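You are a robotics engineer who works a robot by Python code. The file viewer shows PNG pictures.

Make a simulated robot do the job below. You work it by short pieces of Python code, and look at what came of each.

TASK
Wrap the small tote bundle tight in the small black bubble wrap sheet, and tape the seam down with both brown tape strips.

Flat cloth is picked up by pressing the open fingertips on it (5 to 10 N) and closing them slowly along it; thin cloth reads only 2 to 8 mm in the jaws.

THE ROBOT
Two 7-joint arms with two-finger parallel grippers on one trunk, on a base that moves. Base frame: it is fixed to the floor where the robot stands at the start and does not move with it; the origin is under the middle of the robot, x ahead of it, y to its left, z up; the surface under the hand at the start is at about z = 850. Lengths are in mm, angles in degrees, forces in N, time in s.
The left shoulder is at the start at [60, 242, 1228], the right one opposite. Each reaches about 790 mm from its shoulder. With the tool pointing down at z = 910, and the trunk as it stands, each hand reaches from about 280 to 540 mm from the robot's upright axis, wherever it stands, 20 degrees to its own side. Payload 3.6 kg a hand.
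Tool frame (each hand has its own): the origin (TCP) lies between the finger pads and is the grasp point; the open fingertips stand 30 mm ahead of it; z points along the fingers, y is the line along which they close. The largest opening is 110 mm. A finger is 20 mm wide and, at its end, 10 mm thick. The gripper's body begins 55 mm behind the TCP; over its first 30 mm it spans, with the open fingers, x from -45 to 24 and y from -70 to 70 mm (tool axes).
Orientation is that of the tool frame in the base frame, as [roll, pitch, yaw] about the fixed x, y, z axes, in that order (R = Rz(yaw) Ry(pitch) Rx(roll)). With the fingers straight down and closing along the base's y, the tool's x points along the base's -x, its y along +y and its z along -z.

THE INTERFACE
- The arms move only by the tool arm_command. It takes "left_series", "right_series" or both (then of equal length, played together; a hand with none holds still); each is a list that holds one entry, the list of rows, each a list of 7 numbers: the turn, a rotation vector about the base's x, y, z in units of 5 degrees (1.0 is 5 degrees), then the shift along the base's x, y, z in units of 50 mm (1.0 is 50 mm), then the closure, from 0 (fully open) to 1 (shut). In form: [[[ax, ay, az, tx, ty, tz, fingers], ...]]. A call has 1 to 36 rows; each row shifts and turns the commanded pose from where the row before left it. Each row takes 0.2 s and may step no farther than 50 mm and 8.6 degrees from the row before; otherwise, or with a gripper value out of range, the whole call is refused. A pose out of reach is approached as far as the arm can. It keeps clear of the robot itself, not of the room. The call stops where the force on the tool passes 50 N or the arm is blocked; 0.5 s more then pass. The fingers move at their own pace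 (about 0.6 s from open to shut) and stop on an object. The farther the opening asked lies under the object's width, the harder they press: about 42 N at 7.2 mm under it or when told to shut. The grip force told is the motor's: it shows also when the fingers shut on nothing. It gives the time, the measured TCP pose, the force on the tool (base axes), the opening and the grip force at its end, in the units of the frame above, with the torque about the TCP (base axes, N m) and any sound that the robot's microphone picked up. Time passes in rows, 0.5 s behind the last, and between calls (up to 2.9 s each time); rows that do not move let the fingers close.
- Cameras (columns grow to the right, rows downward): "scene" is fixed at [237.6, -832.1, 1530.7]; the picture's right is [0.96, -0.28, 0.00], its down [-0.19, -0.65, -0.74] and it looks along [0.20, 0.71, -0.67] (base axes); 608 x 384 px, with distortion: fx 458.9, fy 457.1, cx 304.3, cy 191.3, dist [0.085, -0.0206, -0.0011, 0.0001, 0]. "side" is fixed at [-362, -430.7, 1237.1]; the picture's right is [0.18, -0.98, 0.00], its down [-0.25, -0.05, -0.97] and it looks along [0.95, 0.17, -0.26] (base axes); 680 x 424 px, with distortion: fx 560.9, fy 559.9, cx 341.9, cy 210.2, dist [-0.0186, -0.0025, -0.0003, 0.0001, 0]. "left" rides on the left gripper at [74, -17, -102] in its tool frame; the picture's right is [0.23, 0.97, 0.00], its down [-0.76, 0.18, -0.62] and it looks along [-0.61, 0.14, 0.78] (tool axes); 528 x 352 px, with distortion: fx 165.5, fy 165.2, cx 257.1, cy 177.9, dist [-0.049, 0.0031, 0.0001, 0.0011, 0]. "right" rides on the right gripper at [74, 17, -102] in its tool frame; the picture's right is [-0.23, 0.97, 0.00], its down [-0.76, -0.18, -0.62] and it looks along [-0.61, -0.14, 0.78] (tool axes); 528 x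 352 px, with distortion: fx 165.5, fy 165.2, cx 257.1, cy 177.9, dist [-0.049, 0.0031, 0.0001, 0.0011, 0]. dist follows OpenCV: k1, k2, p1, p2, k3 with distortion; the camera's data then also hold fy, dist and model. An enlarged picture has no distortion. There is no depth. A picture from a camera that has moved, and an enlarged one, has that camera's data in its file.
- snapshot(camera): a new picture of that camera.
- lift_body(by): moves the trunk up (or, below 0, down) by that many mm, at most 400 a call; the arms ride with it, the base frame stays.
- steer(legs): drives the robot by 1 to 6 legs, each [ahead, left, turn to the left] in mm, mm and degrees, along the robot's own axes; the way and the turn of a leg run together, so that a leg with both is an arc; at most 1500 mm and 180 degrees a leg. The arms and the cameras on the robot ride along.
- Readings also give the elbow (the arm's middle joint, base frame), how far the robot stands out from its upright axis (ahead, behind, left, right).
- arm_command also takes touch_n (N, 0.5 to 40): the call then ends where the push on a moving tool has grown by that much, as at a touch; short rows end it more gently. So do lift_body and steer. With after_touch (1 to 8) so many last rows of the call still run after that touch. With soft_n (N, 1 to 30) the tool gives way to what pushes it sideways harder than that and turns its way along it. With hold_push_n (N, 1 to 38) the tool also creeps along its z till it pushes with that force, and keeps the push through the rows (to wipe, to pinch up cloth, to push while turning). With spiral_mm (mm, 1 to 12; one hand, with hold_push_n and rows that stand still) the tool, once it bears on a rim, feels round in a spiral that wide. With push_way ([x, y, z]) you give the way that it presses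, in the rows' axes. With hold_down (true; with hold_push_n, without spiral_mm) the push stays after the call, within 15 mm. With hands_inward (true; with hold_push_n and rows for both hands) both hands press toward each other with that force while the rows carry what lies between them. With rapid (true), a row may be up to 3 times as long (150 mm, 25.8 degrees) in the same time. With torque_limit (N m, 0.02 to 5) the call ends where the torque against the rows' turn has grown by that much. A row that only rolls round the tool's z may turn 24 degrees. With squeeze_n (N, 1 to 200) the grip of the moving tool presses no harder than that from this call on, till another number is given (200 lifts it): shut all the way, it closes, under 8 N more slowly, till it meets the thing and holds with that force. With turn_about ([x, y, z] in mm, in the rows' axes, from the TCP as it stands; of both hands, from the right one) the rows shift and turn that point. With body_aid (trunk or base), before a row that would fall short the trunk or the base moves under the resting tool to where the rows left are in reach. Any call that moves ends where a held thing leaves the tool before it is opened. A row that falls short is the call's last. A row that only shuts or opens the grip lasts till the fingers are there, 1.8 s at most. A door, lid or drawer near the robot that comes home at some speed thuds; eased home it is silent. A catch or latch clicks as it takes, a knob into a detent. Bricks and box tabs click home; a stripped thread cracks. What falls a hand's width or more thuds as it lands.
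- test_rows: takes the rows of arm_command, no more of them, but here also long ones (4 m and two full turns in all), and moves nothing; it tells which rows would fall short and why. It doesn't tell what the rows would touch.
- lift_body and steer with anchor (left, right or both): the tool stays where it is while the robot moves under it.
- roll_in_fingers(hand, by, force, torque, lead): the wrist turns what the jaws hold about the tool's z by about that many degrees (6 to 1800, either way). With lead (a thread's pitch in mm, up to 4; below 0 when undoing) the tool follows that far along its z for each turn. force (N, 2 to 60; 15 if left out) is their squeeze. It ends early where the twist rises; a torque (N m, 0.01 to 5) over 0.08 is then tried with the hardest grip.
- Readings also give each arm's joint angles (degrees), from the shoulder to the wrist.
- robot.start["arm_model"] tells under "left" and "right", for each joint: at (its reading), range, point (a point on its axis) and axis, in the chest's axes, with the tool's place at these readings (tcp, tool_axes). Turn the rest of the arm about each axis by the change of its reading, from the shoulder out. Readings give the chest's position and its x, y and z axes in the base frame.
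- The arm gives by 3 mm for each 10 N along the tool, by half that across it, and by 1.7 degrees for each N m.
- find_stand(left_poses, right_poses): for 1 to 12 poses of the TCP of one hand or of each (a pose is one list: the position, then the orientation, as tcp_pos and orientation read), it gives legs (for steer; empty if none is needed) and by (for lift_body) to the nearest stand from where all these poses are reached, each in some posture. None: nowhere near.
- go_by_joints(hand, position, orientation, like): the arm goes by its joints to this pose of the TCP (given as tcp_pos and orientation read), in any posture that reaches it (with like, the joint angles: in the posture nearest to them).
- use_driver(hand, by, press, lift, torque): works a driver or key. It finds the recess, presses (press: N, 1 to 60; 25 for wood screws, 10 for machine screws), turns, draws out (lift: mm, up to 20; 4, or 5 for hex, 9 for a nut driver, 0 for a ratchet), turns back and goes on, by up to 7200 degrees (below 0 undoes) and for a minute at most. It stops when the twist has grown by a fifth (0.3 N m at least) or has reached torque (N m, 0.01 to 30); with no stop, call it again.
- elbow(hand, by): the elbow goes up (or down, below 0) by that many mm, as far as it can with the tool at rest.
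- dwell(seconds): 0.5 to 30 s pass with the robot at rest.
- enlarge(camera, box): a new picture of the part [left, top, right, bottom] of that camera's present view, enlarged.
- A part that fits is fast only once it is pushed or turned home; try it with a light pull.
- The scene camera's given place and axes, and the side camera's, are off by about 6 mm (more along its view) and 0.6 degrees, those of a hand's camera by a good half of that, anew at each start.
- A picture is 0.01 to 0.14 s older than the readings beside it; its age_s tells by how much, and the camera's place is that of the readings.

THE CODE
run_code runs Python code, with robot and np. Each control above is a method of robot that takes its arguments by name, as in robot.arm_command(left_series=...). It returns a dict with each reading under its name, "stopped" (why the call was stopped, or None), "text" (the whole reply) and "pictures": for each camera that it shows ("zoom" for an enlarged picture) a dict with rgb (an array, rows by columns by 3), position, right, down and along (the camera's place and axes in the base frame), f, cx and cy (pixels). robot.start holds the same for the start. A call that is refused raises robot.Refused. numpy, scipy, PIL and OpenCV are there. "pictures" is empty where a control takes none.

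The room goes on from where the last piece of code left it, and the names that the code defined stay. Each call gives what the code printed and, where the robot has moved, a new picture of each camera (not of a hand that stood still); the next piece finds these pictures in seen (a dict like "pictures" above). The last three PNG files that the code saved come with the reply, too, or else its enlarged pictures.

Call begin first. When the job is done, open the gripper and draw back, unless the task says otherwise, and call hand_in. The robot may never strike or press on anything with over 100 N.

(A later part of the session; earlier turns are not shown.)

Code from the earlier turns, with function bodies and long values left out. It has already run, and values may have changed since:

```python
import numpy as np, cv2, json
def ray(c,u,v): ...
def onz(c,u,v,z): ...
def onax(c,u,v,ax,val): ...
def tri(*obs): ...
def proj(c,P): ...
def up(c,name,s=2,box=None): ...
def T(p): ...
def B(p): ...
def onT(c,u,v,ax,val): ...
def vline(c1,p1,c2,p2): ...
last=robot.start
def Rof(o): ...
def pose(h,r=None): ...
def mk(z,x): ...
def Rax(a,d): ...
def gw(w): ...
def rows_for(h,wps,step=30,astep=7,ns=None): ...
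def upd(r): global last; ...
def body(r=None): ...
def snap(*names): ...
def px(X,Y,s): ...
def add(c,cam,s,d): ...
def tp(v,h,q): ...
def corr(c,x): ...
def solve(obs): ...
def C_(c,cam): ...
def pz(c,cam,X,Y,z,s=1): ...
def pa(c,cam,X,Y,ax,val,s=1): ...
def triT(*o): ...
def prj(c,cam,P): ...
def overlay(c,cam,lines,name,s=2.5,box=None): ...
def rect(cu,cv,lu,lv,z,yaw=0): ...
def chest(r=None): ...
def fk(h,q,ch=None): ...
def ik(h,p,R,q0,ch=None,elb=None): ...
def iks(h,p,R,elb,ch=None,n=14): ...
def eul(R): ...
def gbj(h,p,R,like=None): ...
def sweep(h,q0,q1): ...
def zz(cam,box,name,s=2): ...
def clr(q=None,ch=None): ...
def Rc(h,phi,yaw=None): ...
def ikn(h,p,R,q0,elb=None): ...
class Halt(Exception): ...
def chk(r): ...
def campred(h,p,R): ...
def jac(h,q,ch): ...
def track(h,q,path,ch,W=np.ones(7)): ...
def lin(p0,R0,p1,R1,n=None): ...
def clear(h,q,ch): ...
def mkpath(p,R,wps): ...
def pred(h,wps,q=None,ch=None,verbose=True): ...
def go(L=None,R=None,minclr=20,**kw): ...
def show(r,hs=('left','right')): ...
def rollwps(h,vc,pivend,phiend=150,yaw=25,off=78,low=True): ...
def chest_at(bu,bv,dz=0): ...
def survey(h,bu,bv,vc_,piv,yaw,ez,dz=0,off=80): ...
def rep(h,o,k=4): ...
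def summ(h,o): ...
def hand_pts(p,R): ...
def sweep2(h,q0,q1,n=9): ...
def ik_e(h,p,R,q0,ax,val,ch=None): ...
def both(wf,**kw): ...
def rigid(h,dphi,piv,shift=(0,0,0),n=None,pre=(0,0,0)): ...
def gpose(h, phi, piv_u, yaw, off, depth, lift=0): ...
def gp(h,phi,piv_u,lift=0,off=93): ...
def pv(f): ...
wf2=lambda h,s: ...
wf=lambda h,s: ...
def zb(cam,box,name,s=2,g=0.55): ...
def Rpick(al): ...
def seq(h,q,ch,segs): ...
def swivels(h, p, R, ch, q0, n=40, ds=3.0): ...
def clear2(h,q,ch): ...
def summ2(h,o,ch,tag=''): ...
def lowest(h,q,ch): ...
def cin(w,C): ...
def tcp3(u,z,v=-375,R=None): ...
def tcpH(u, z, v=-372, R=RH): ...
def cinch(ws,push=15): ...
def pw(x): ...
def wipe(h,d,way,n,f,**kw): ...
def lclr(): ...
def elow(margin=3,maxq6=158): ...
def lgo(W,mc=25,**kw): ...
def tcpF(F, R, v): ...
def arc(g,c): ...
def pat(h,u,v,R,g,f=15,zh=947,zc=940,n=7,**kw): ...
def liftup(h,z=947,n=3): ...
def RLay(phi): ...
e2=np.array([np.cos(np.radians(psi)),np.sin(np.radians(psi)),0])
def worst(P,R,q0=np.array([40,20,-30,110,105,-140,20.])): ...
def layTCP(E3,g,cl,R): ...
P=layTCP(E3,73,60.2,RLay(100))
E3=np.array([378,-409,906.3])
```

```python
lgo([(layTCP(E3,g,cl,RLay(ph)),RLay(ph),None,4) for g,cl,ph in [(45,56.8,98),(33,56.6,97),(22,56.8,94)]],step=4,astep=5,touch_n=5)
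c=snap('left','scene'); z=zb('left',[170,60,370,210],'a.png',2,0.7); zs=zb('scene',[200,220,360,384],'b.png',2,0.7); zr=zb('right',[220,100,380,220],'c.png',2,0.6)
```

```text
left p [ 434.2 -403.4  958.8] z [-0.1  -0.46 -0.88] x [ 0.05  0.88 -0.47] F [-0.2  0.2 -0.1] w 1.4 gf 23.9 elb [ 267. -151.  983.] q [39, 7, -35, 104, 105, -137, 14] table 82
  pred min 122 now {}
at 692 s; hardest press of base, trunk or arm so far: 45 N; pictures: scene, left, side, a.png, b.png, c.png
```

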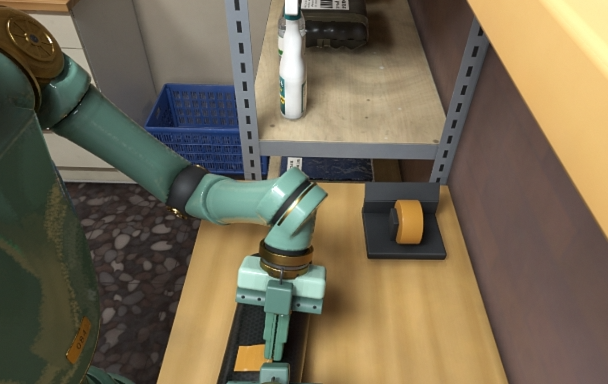

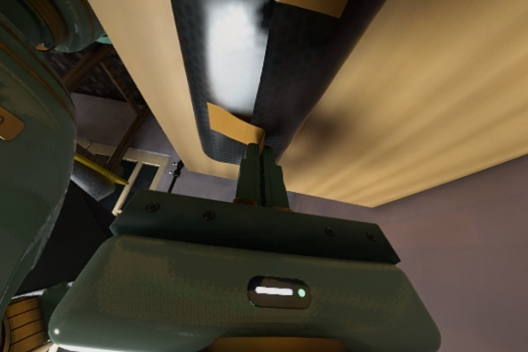

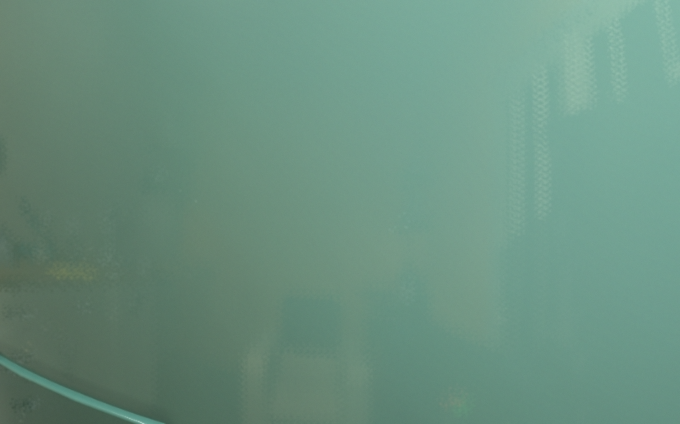

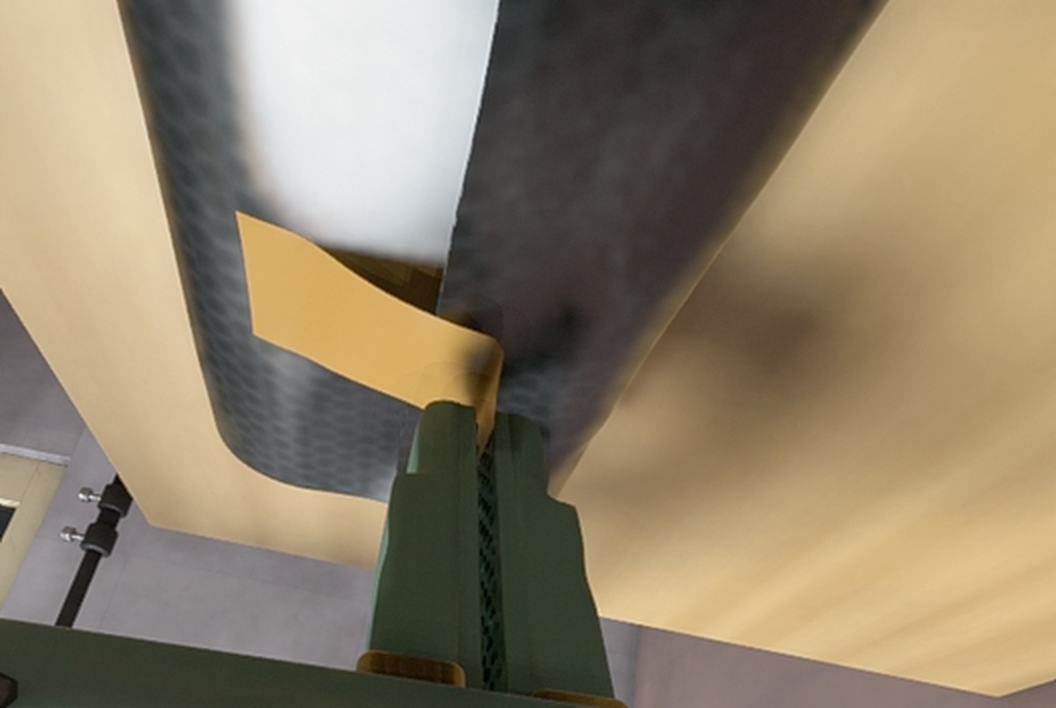

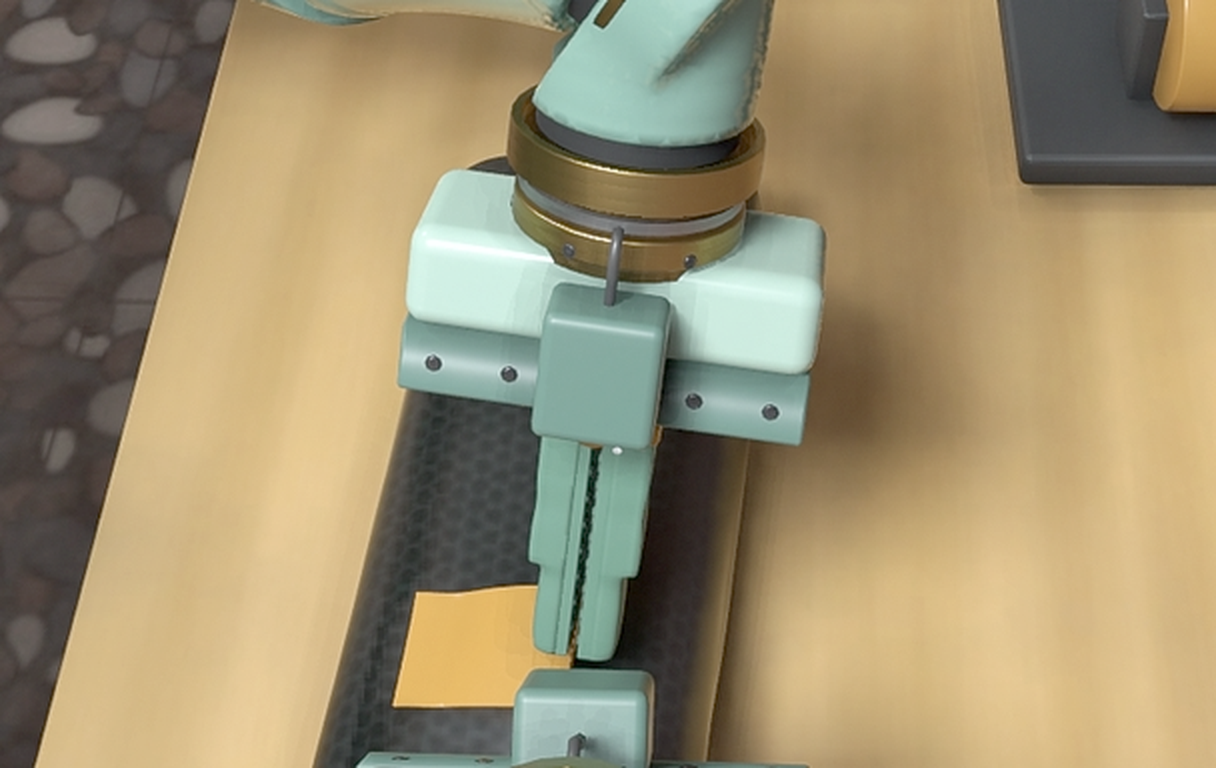

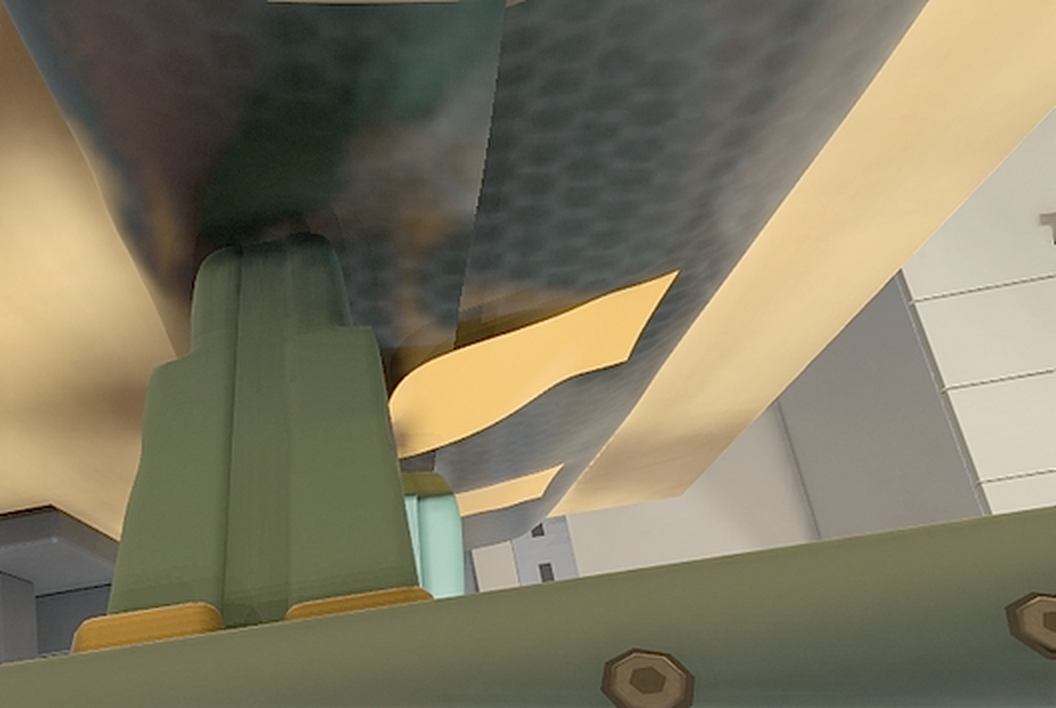

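```python
lgo([(layTCP(E3,12,57.6,RLay(88)),RLay(88),None,4),(layTCP(E3,5,58.2,RLay(88)),RLay(88),None,4),(layTCP(E3,0,58.2,RLay(88)),RLay(88),None,4)],step=3,astep=5,touch_n=5)
show(last,('right',))
c=snap('left','scene'); z=zb('left',[180,70,340,190],'a.png',2,0.7); zs=zb('scene',[200,260,330,384],'b.png',2,0.7); zr=zb('right',[250,130,350,210],'c.png',2,0.6)
```

```text
STOPPED: stopped in row 12 (left hand): the force on the tool changed by as much as was asked; the 
left p [ 435.8 -404.1  941.1] z [-0.01 -0.47 -0.88] x [ 0.09  0.88 -0.47] F [-0.5  0.   3. ] w 1.4 gf 23.5 elb [ 243. -160.  960.] q [33, 4, -32, 106, 93, -134, 5] table 65
  pred min 158 now {}
STOPPED: stopped in row 12 (left hand): the force on the tool changed by as much as was asked; the 
right p [ 440.7 -469.1  934.9] z [-0.    0.56 -0.83] x [ 0.   -0.83 -0.56] F [ 3.1 -0.9 13.2] w 0.0 gf 30.5 elb [ 281. -819. 1059.] q [53, 37, -62, 110, 98, -82, -7] lamp 134
at 696 s; hardest press of base, trunk or arm so far: 45 N; pictures: scene, left, side, a.png, b.png, c.png
```

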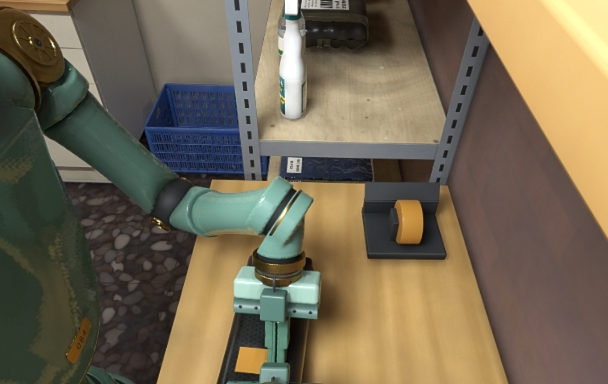

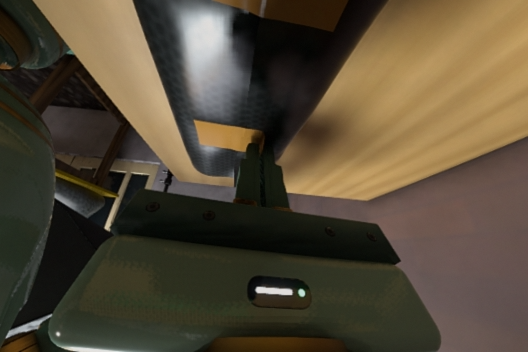

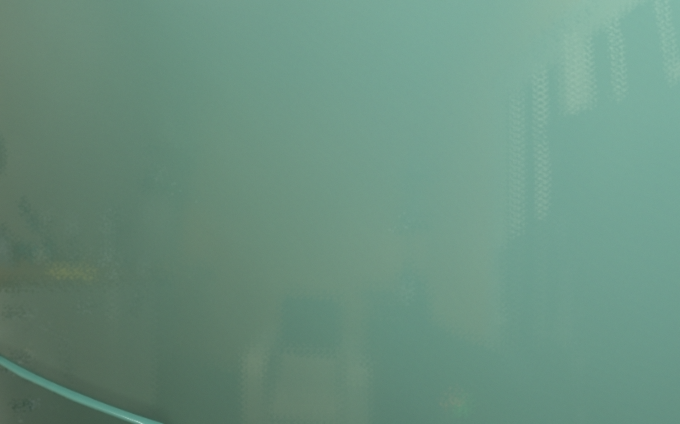

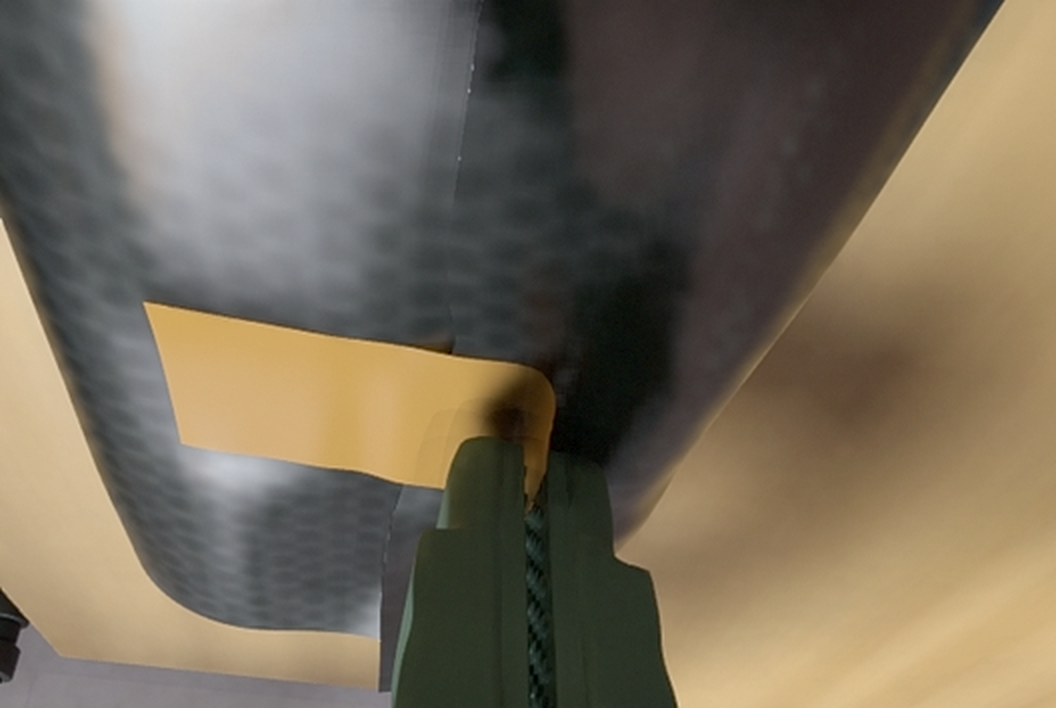

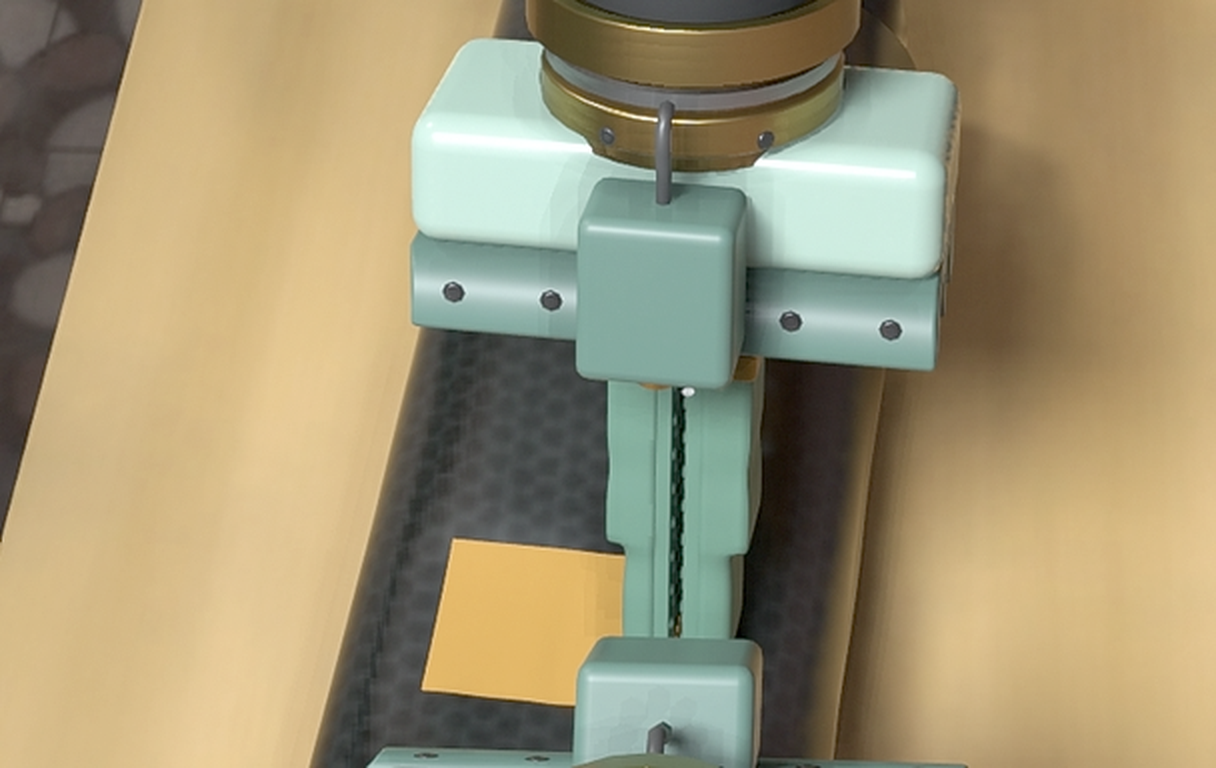

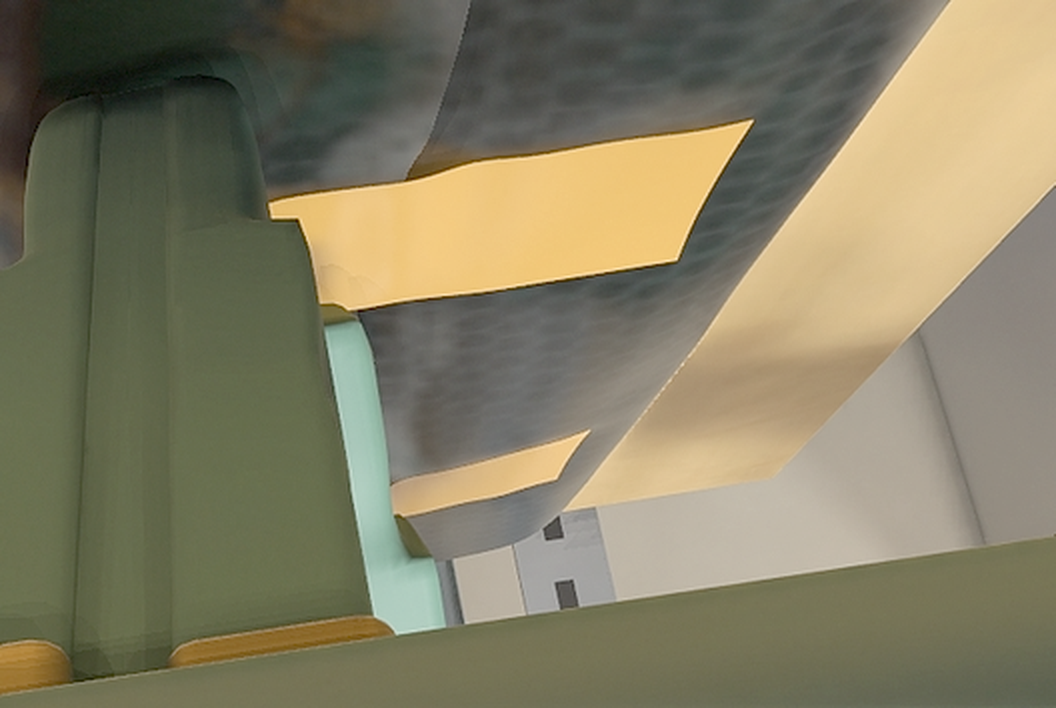

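```python
print([pz(z,'left',X,Y,909,2)[:2].round(1).tolist() for X,Y in [(481,0),(460,155),(452,350),(400,487),(382,570),(381,635)]], pz(z,'left',144,302,906,2),pz(z,'left',183,445,906,2))
r=go(L=[(None,None,None,8)],hold_push_n=12,push_way=pw([0,0,-1]),minclr=5)
zb('left',[180,70,340,190],'c.png',2,0.7)
p0=pose('left')[0]
r=go(L=[(p0+12*e2,None,gw(26),6),(None,None,None,2)],step=4,hold_push_n=8,push_way=pw([0,0,-1]),minclr=5)
show(r,('right',))
c=snap('left'); z=zb('left',[180,70,340,190],'a.png',2,0.7); zr=zb('right',[250,130,350,210],'b.png',2,0.6)
```

```text
[[421.9, -339.5], [421.0, -356.0], [421.8, -387.0], [414.9, -423.8], [411.3, -456.3], [410.6, -490.6]] [ 379.6 -389.1  906. ] [ 377.8 -423.6  906. ]
left p [ 435.8 -403.3  937.8] z [-0.01 -0.47 -0.88] x [ 0.09  0.88 -0.47] F [ 2.4  0.4 11.2] w 1.7 gf 23.4 elb [ 239. -160.  964.] q [32, 4, -32, 106, 92, -133, 4] table 64
left p [ 446.1 -404.9  937. ] z [-0.01 -0.47 -0.88] x [ 0.09  0.88 -0.47] F [-1.6  2.2  8.8] w 25.8 gf 0.8 elb [ 246. -167.  962.] q [34, 3, -32, 104, 92, -133, 2] table 65
right p [ 440.2 -468.7  934.8] z [-0.    0.56 -0.83] x [ 0.   -0.83 -0.56] F [ 3.6 -1.3 13.1] w 0.0 gf 30.9 elb [ 281. -819. 1059.] q [53, 37, -62, 110, 98, -82, -7] lamp 136
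at 699 s; hardest press of base, trunk or arm so far: 45 N; pictures: scene, left, side, c.png, a.png, b.png
```

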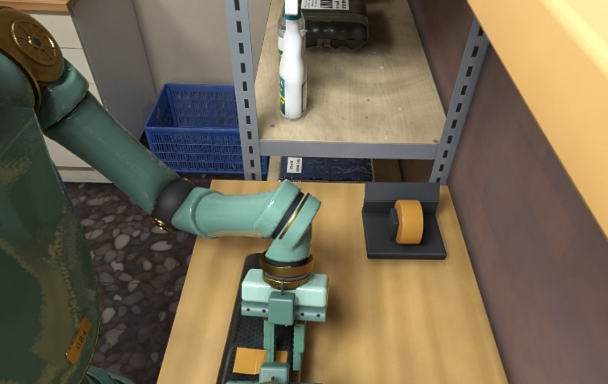

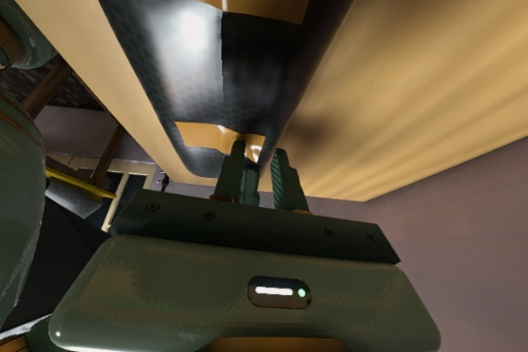

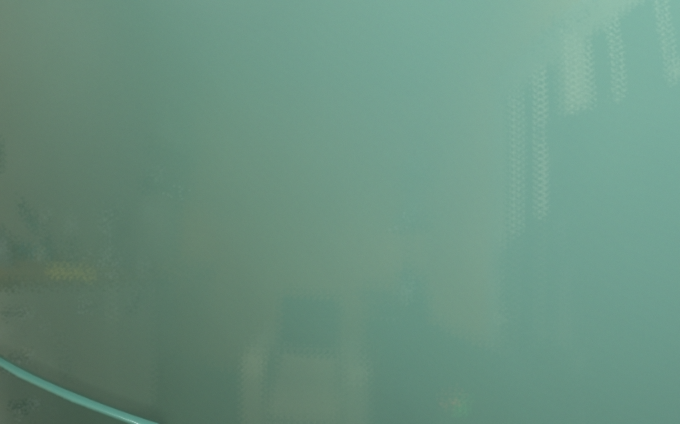

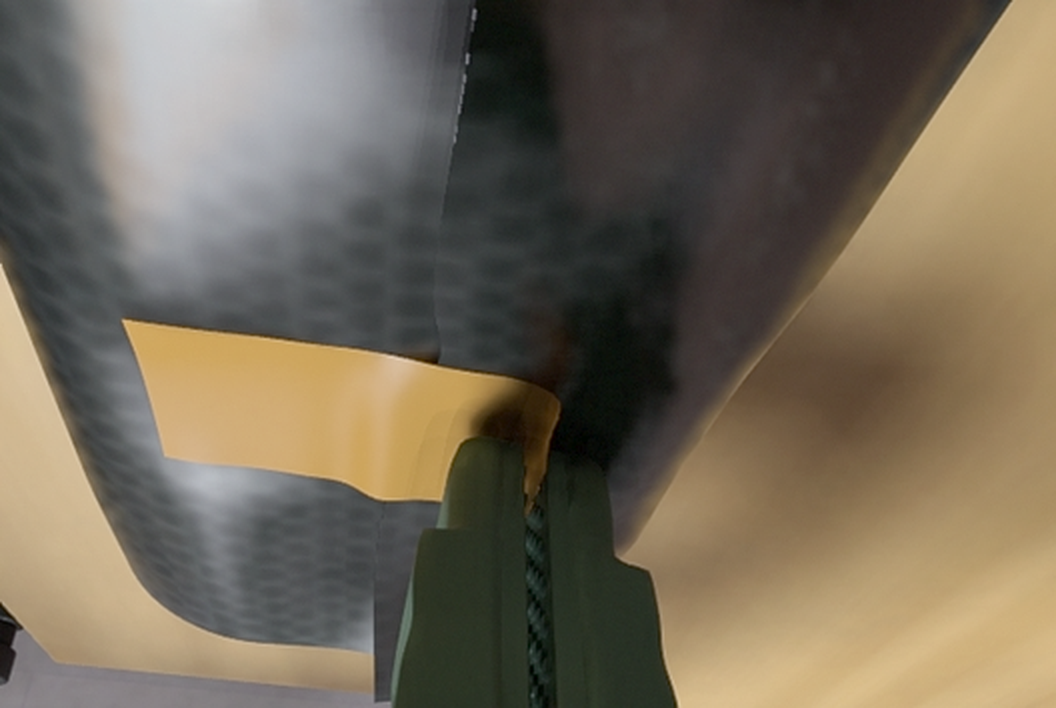

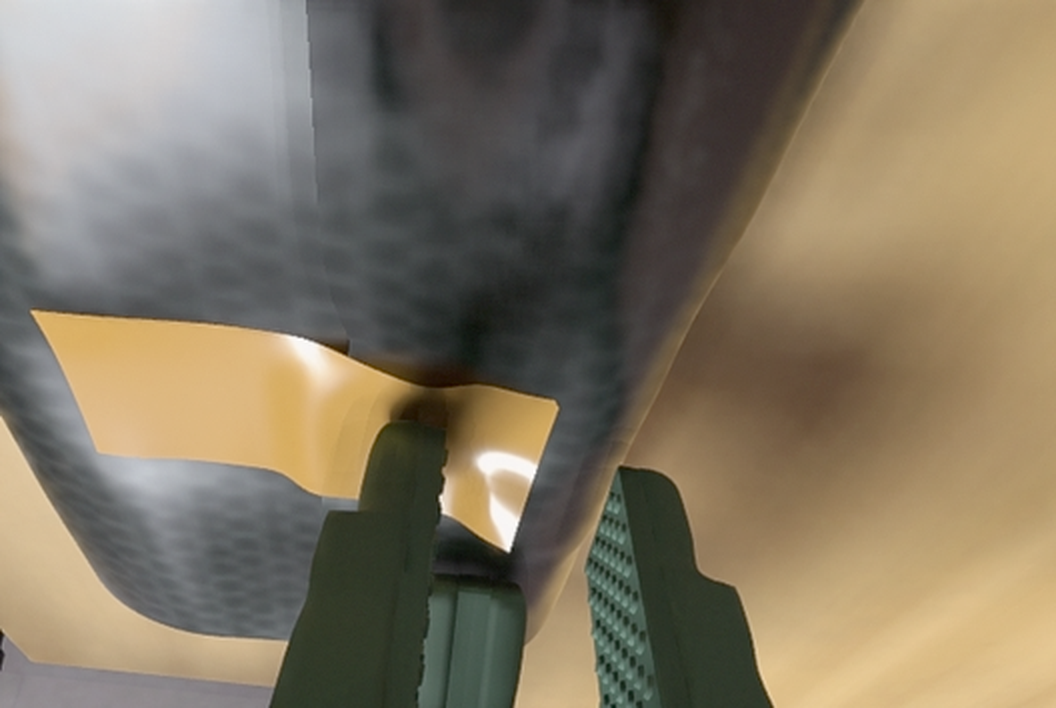

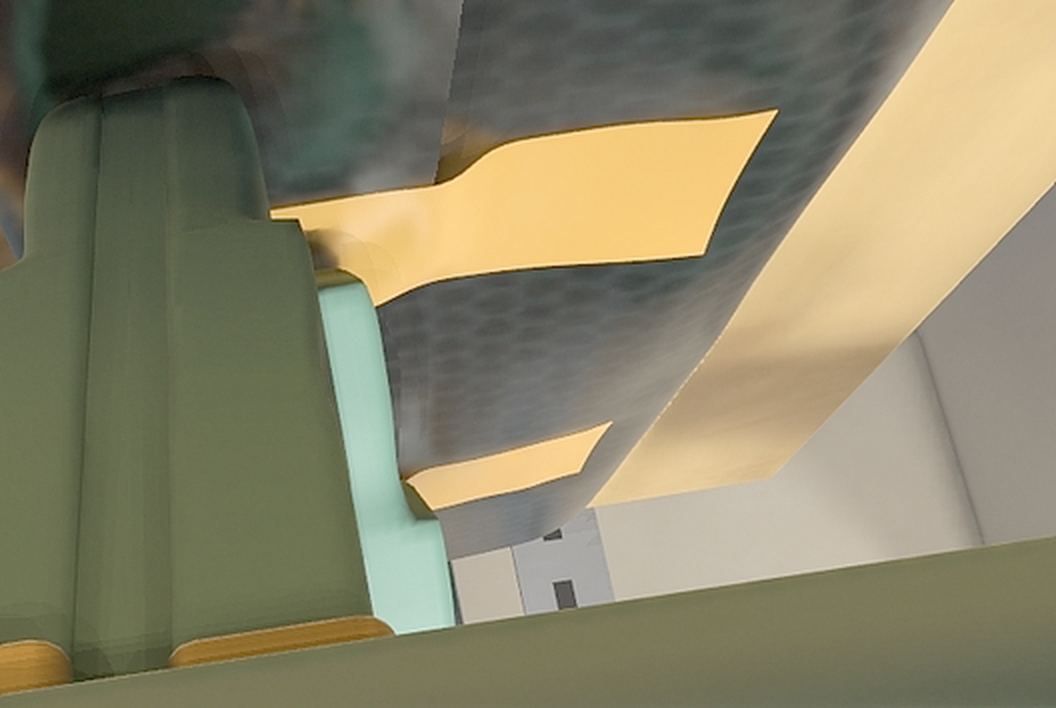

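```python
p0=pose('left')[0]
r=go(L=[(p0+[0,0,18],None,None,5),(np.array([412,-425,962.]),None,None,4)],step=10,minclr=5,touch_n=8)
show(r,('right',))
c=snap('left'); z=zb('left',[180,40,360,175],'a.png',2,0.7); zr=zb('right',[250,130,350,210],'b.png',2,0.6)
```

```text
left p [ 413.1 -423.6  959.5] z [-0.01 -0.47 -0.88] x [ 0.09  0.88 -0.47] F [-0.4  0.2 -0.4] w 25.7 gf 0.1 elb [ 247. -160.  967.] q [35, 4, -37, 111, 95, -135, 14] table 66
right p [ 440.5 -468.8  934.9] z [-0.    0.57 -0.82] x [ 0.   -0.82 -0.57] F [ 1.5 -0.6 13.7] w 0.0 gf 30.7 elb [ 281. -819. 1059.] q [53, 37, -62, 110, 98, -82, -7] lamp 136
at 702 s; hardest press of base, trunk or arm so far: 45 N; pictures: scene, left, side, a.png, b.png
```

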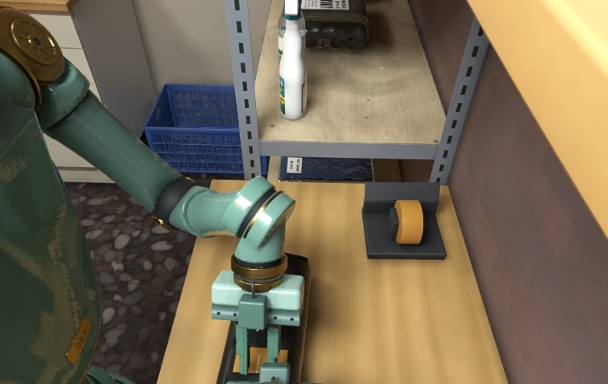

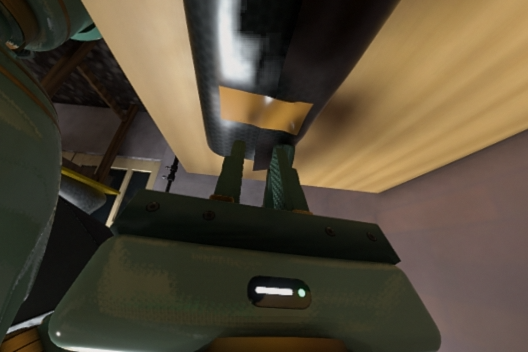

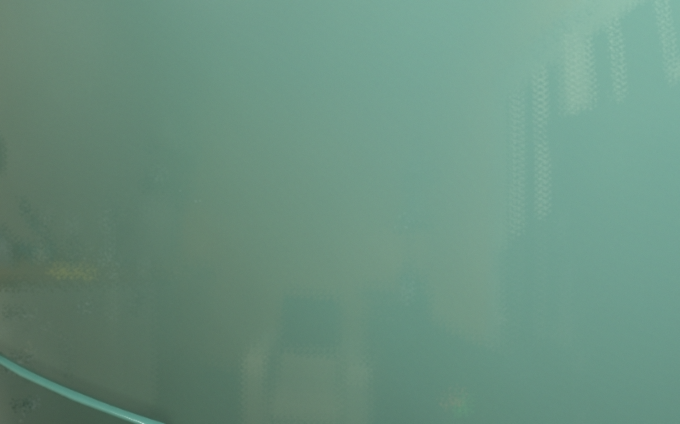

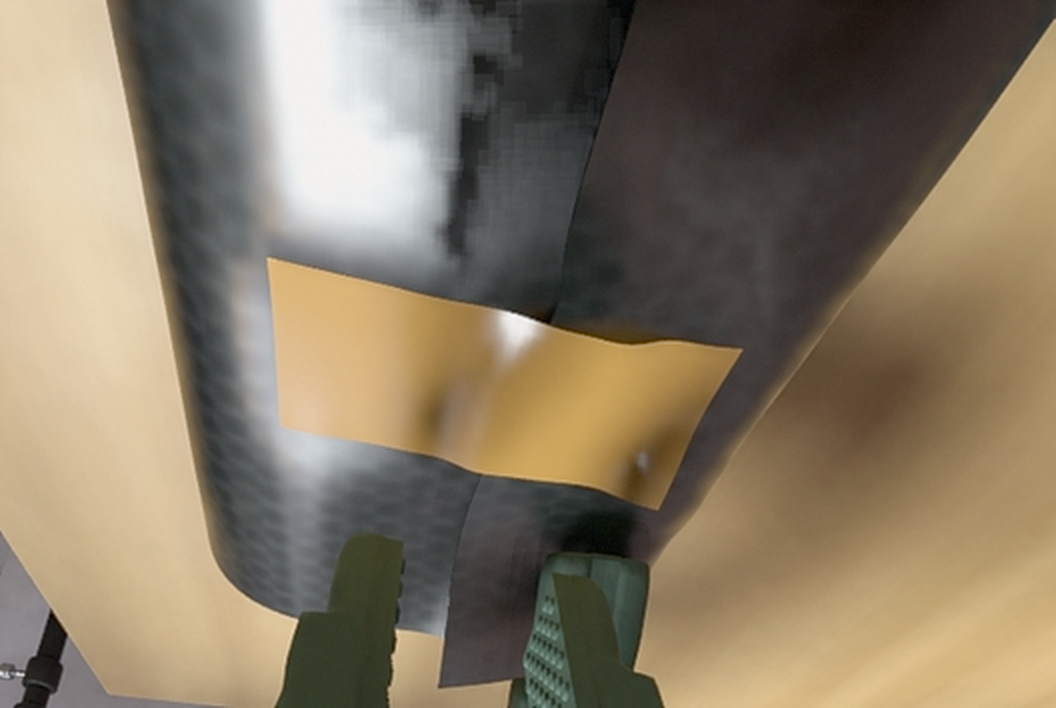

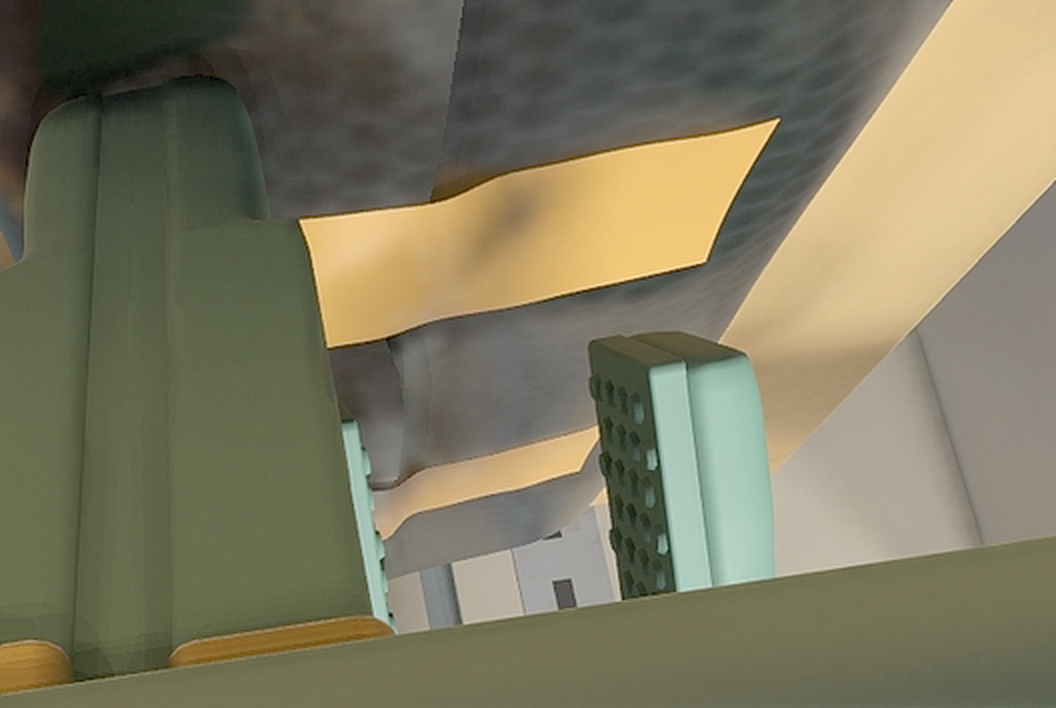

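```python
for nm,X,Y,zz_ in [('near L',267,257,906),('near R',280,426,906),('far L',742,349,910),('far R',657,510,911),('seam L',551,322,910),('seam R',481,474,910)]:
    print(nm,pz(z,'left',X,Y,zz_,2))
RL5=Rax('z',-4)@Rc('left',90,22)
print(RL5@[10,0,30],RL5@[-10,0,30],RL5@[-45,0,-55])
go(L=[(np.array([395,-400,956.]),RL5,1.0,4)],step=10,minclr=5,touch_n=8,quiet=True)
for (u,v) in [(386,-395),(385,-413),(402,-414),(403,-396)]:
    pat('left',u,v,RL5,1.0,f=14,zh=950,zc=940,n=6); liftup('left',954)
show(last)
c=snap('left'); z=zb('left',[180,60,360,195],'a.png',2,0.7); zr=zb('right',[250,130,350,210],'b.png',2,0.6)
```

```text
near L [ 374.8 -389.7  906. ]
near R [ 373.7 -424.1  906. ]
far L [ 446.2 -389.9  910. ]
far R [ 445.9 -427.6  911. ]
seam L [ 417.  -390.1  910. ]
seam R [ 411.4 -425.2  910. ]
[ -0.1  -2.  -31.6] [ -1.4 -20.5 -24.1] [ -1.5 -21.1  67.9]
pat left [ 386.  -393.9  933.6] F [-2.6  2.4 13.6] w 0.0 elb [ 236. -128.  963.]
pat left [ 384.7 -412.5  934.2] F [-2.3  1.9 14.4] w 0.0 elb [ 242. -142.  962.]
pat left [ 399.6 -412.7  934.2] F [-3.9  1.5 13. ] w 0.0 elb [ 246. -148.  964.]
pat left [ 403.6 -395.5  935.7] F [-2.3  2.1 15. ] w 0.0 elb [ 244. -132.  968.]
left p [ 403.4 -395.   947.3] z [-0.02 -0.38 -0.93] x [ 0.06  0.92 -0.38] F [ 0.2 -0.3  0.3] w 0.0 gf 31.1 elb [ 256. -127.  975.] q [37, 11, -42, 113, 100, -137, 20] table 75
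right p [ 441.9 -468.4  933.3] z [-0.    0.56 -0.83] x [ 0.   -0.83 -0.56] F [ 1.7 -1.  13.2] w 0.0 gf 30.4 elb [ 285. -815. 1059.] q [53, 37, -62, 110, 98, -82, -7] lamp 136
at 718 s; hardest press of base, trunk or arm so far: 45 N; pictures: scene, left, side, a.png, b.png
```

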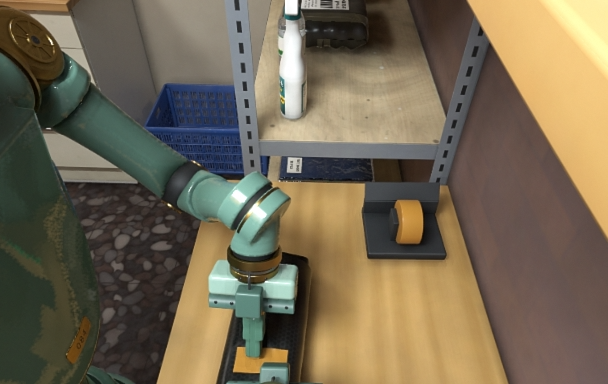

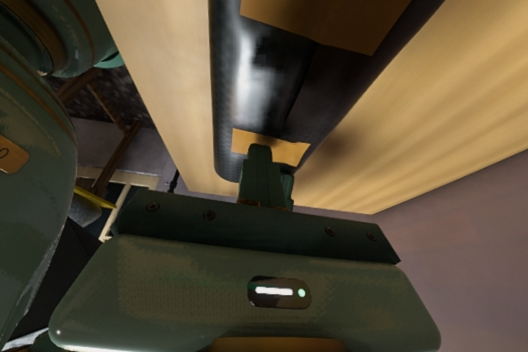

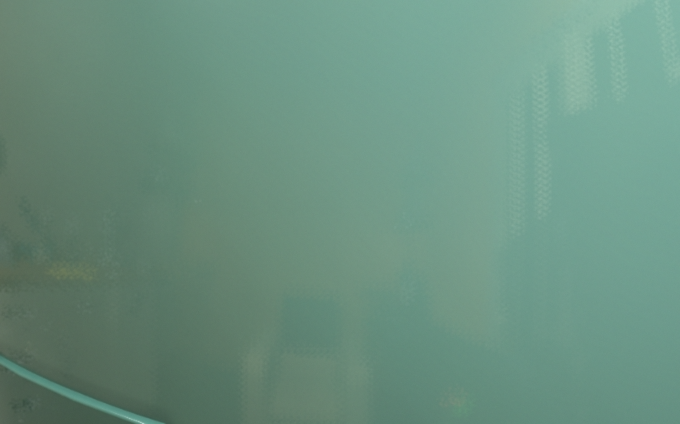

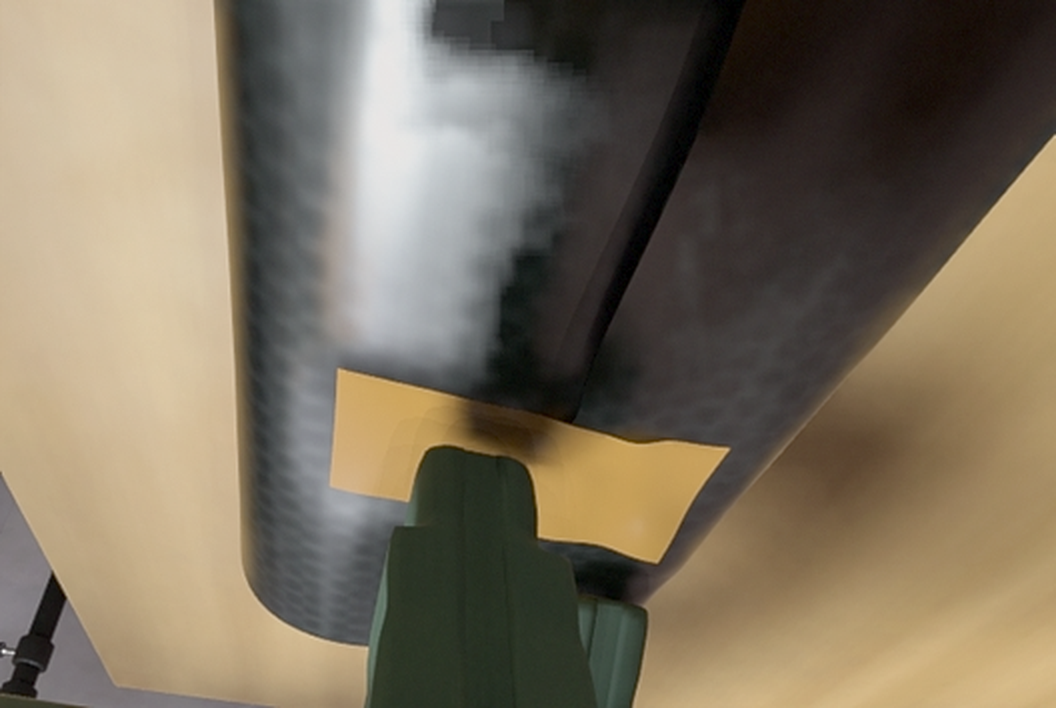

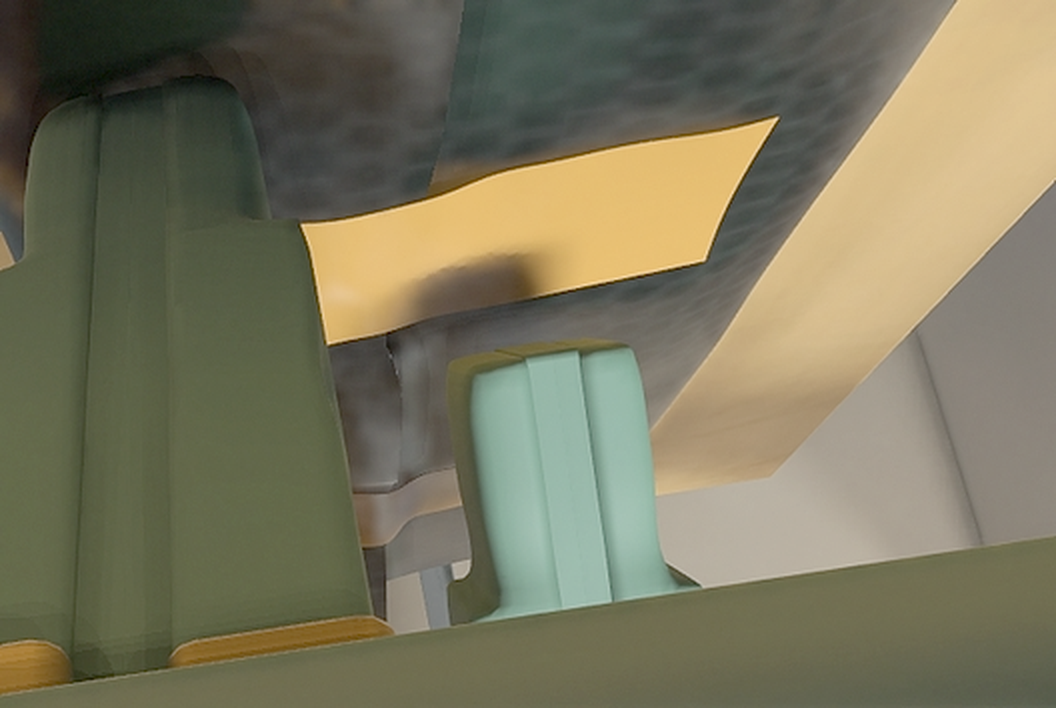

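```python
for (u,v) in [(428,-396),(439,-395),(438,-411),(424,-412)]:
    pat('left',u,v,RL5,1.0,f=14,zh=952,zc=942,n=7); liftup('left',956)
go(L=[(np.array([412,-412,962.]),None,None,3)],step=10,minclr=5,touch_n=8,quiet=True)
show(last)
c=snap('left'); z=zb('left',[180,40,360,175],'a.png',2,0.7); zr=zb('right',[250,130,350,210],'b.png',2,0.6)
```

```text
pat left [ 428.1 -397.8  935.7] F [-1.3  1.8 14.6] w 0.0 elb [ 257. -144.  978.]
pat left [ 439.  -393.9  937.5] F [-1.3  1.1 13.3] w 0.0 elb [ 261. -143.  979.]
pat left [ 436.5 -410.9  935.7] F [-1.8  0.9 14.9] w 0.0 elb [ 261. -151.  981.]
pat left [ 422.8 -411.4  936.6] F [-2.   2.5 13.6] w 0.0 elb [ 255. -148.  978.]
left p [ 412.1 -410.   962.8] z [-0.02 -0.37 -0.93] x [ 0.07  0.92 -0.37] F [ 0.1  0.3 -0.2] w 0.0 gf 31.3 elb [ 276. -137.  991.] q [41, 9, -44, 110, 101, -136, 22] table 91
right p [ 442.1 -468.3  933.3] z [-0.01  0.56 -0.83] x [ 0.   -0.83 -0.56] F [ 1.2 -1.  13.8] w 0.0 gf 30.7 elb [ 284. -815. 1065.] q [53, 37, -62, 109, 98, -82, -7] lamp 135
at 734 s; hardest press of base, trunk or arm so far: 45 N; pictures: scene, left, side, a.png, b.png
```

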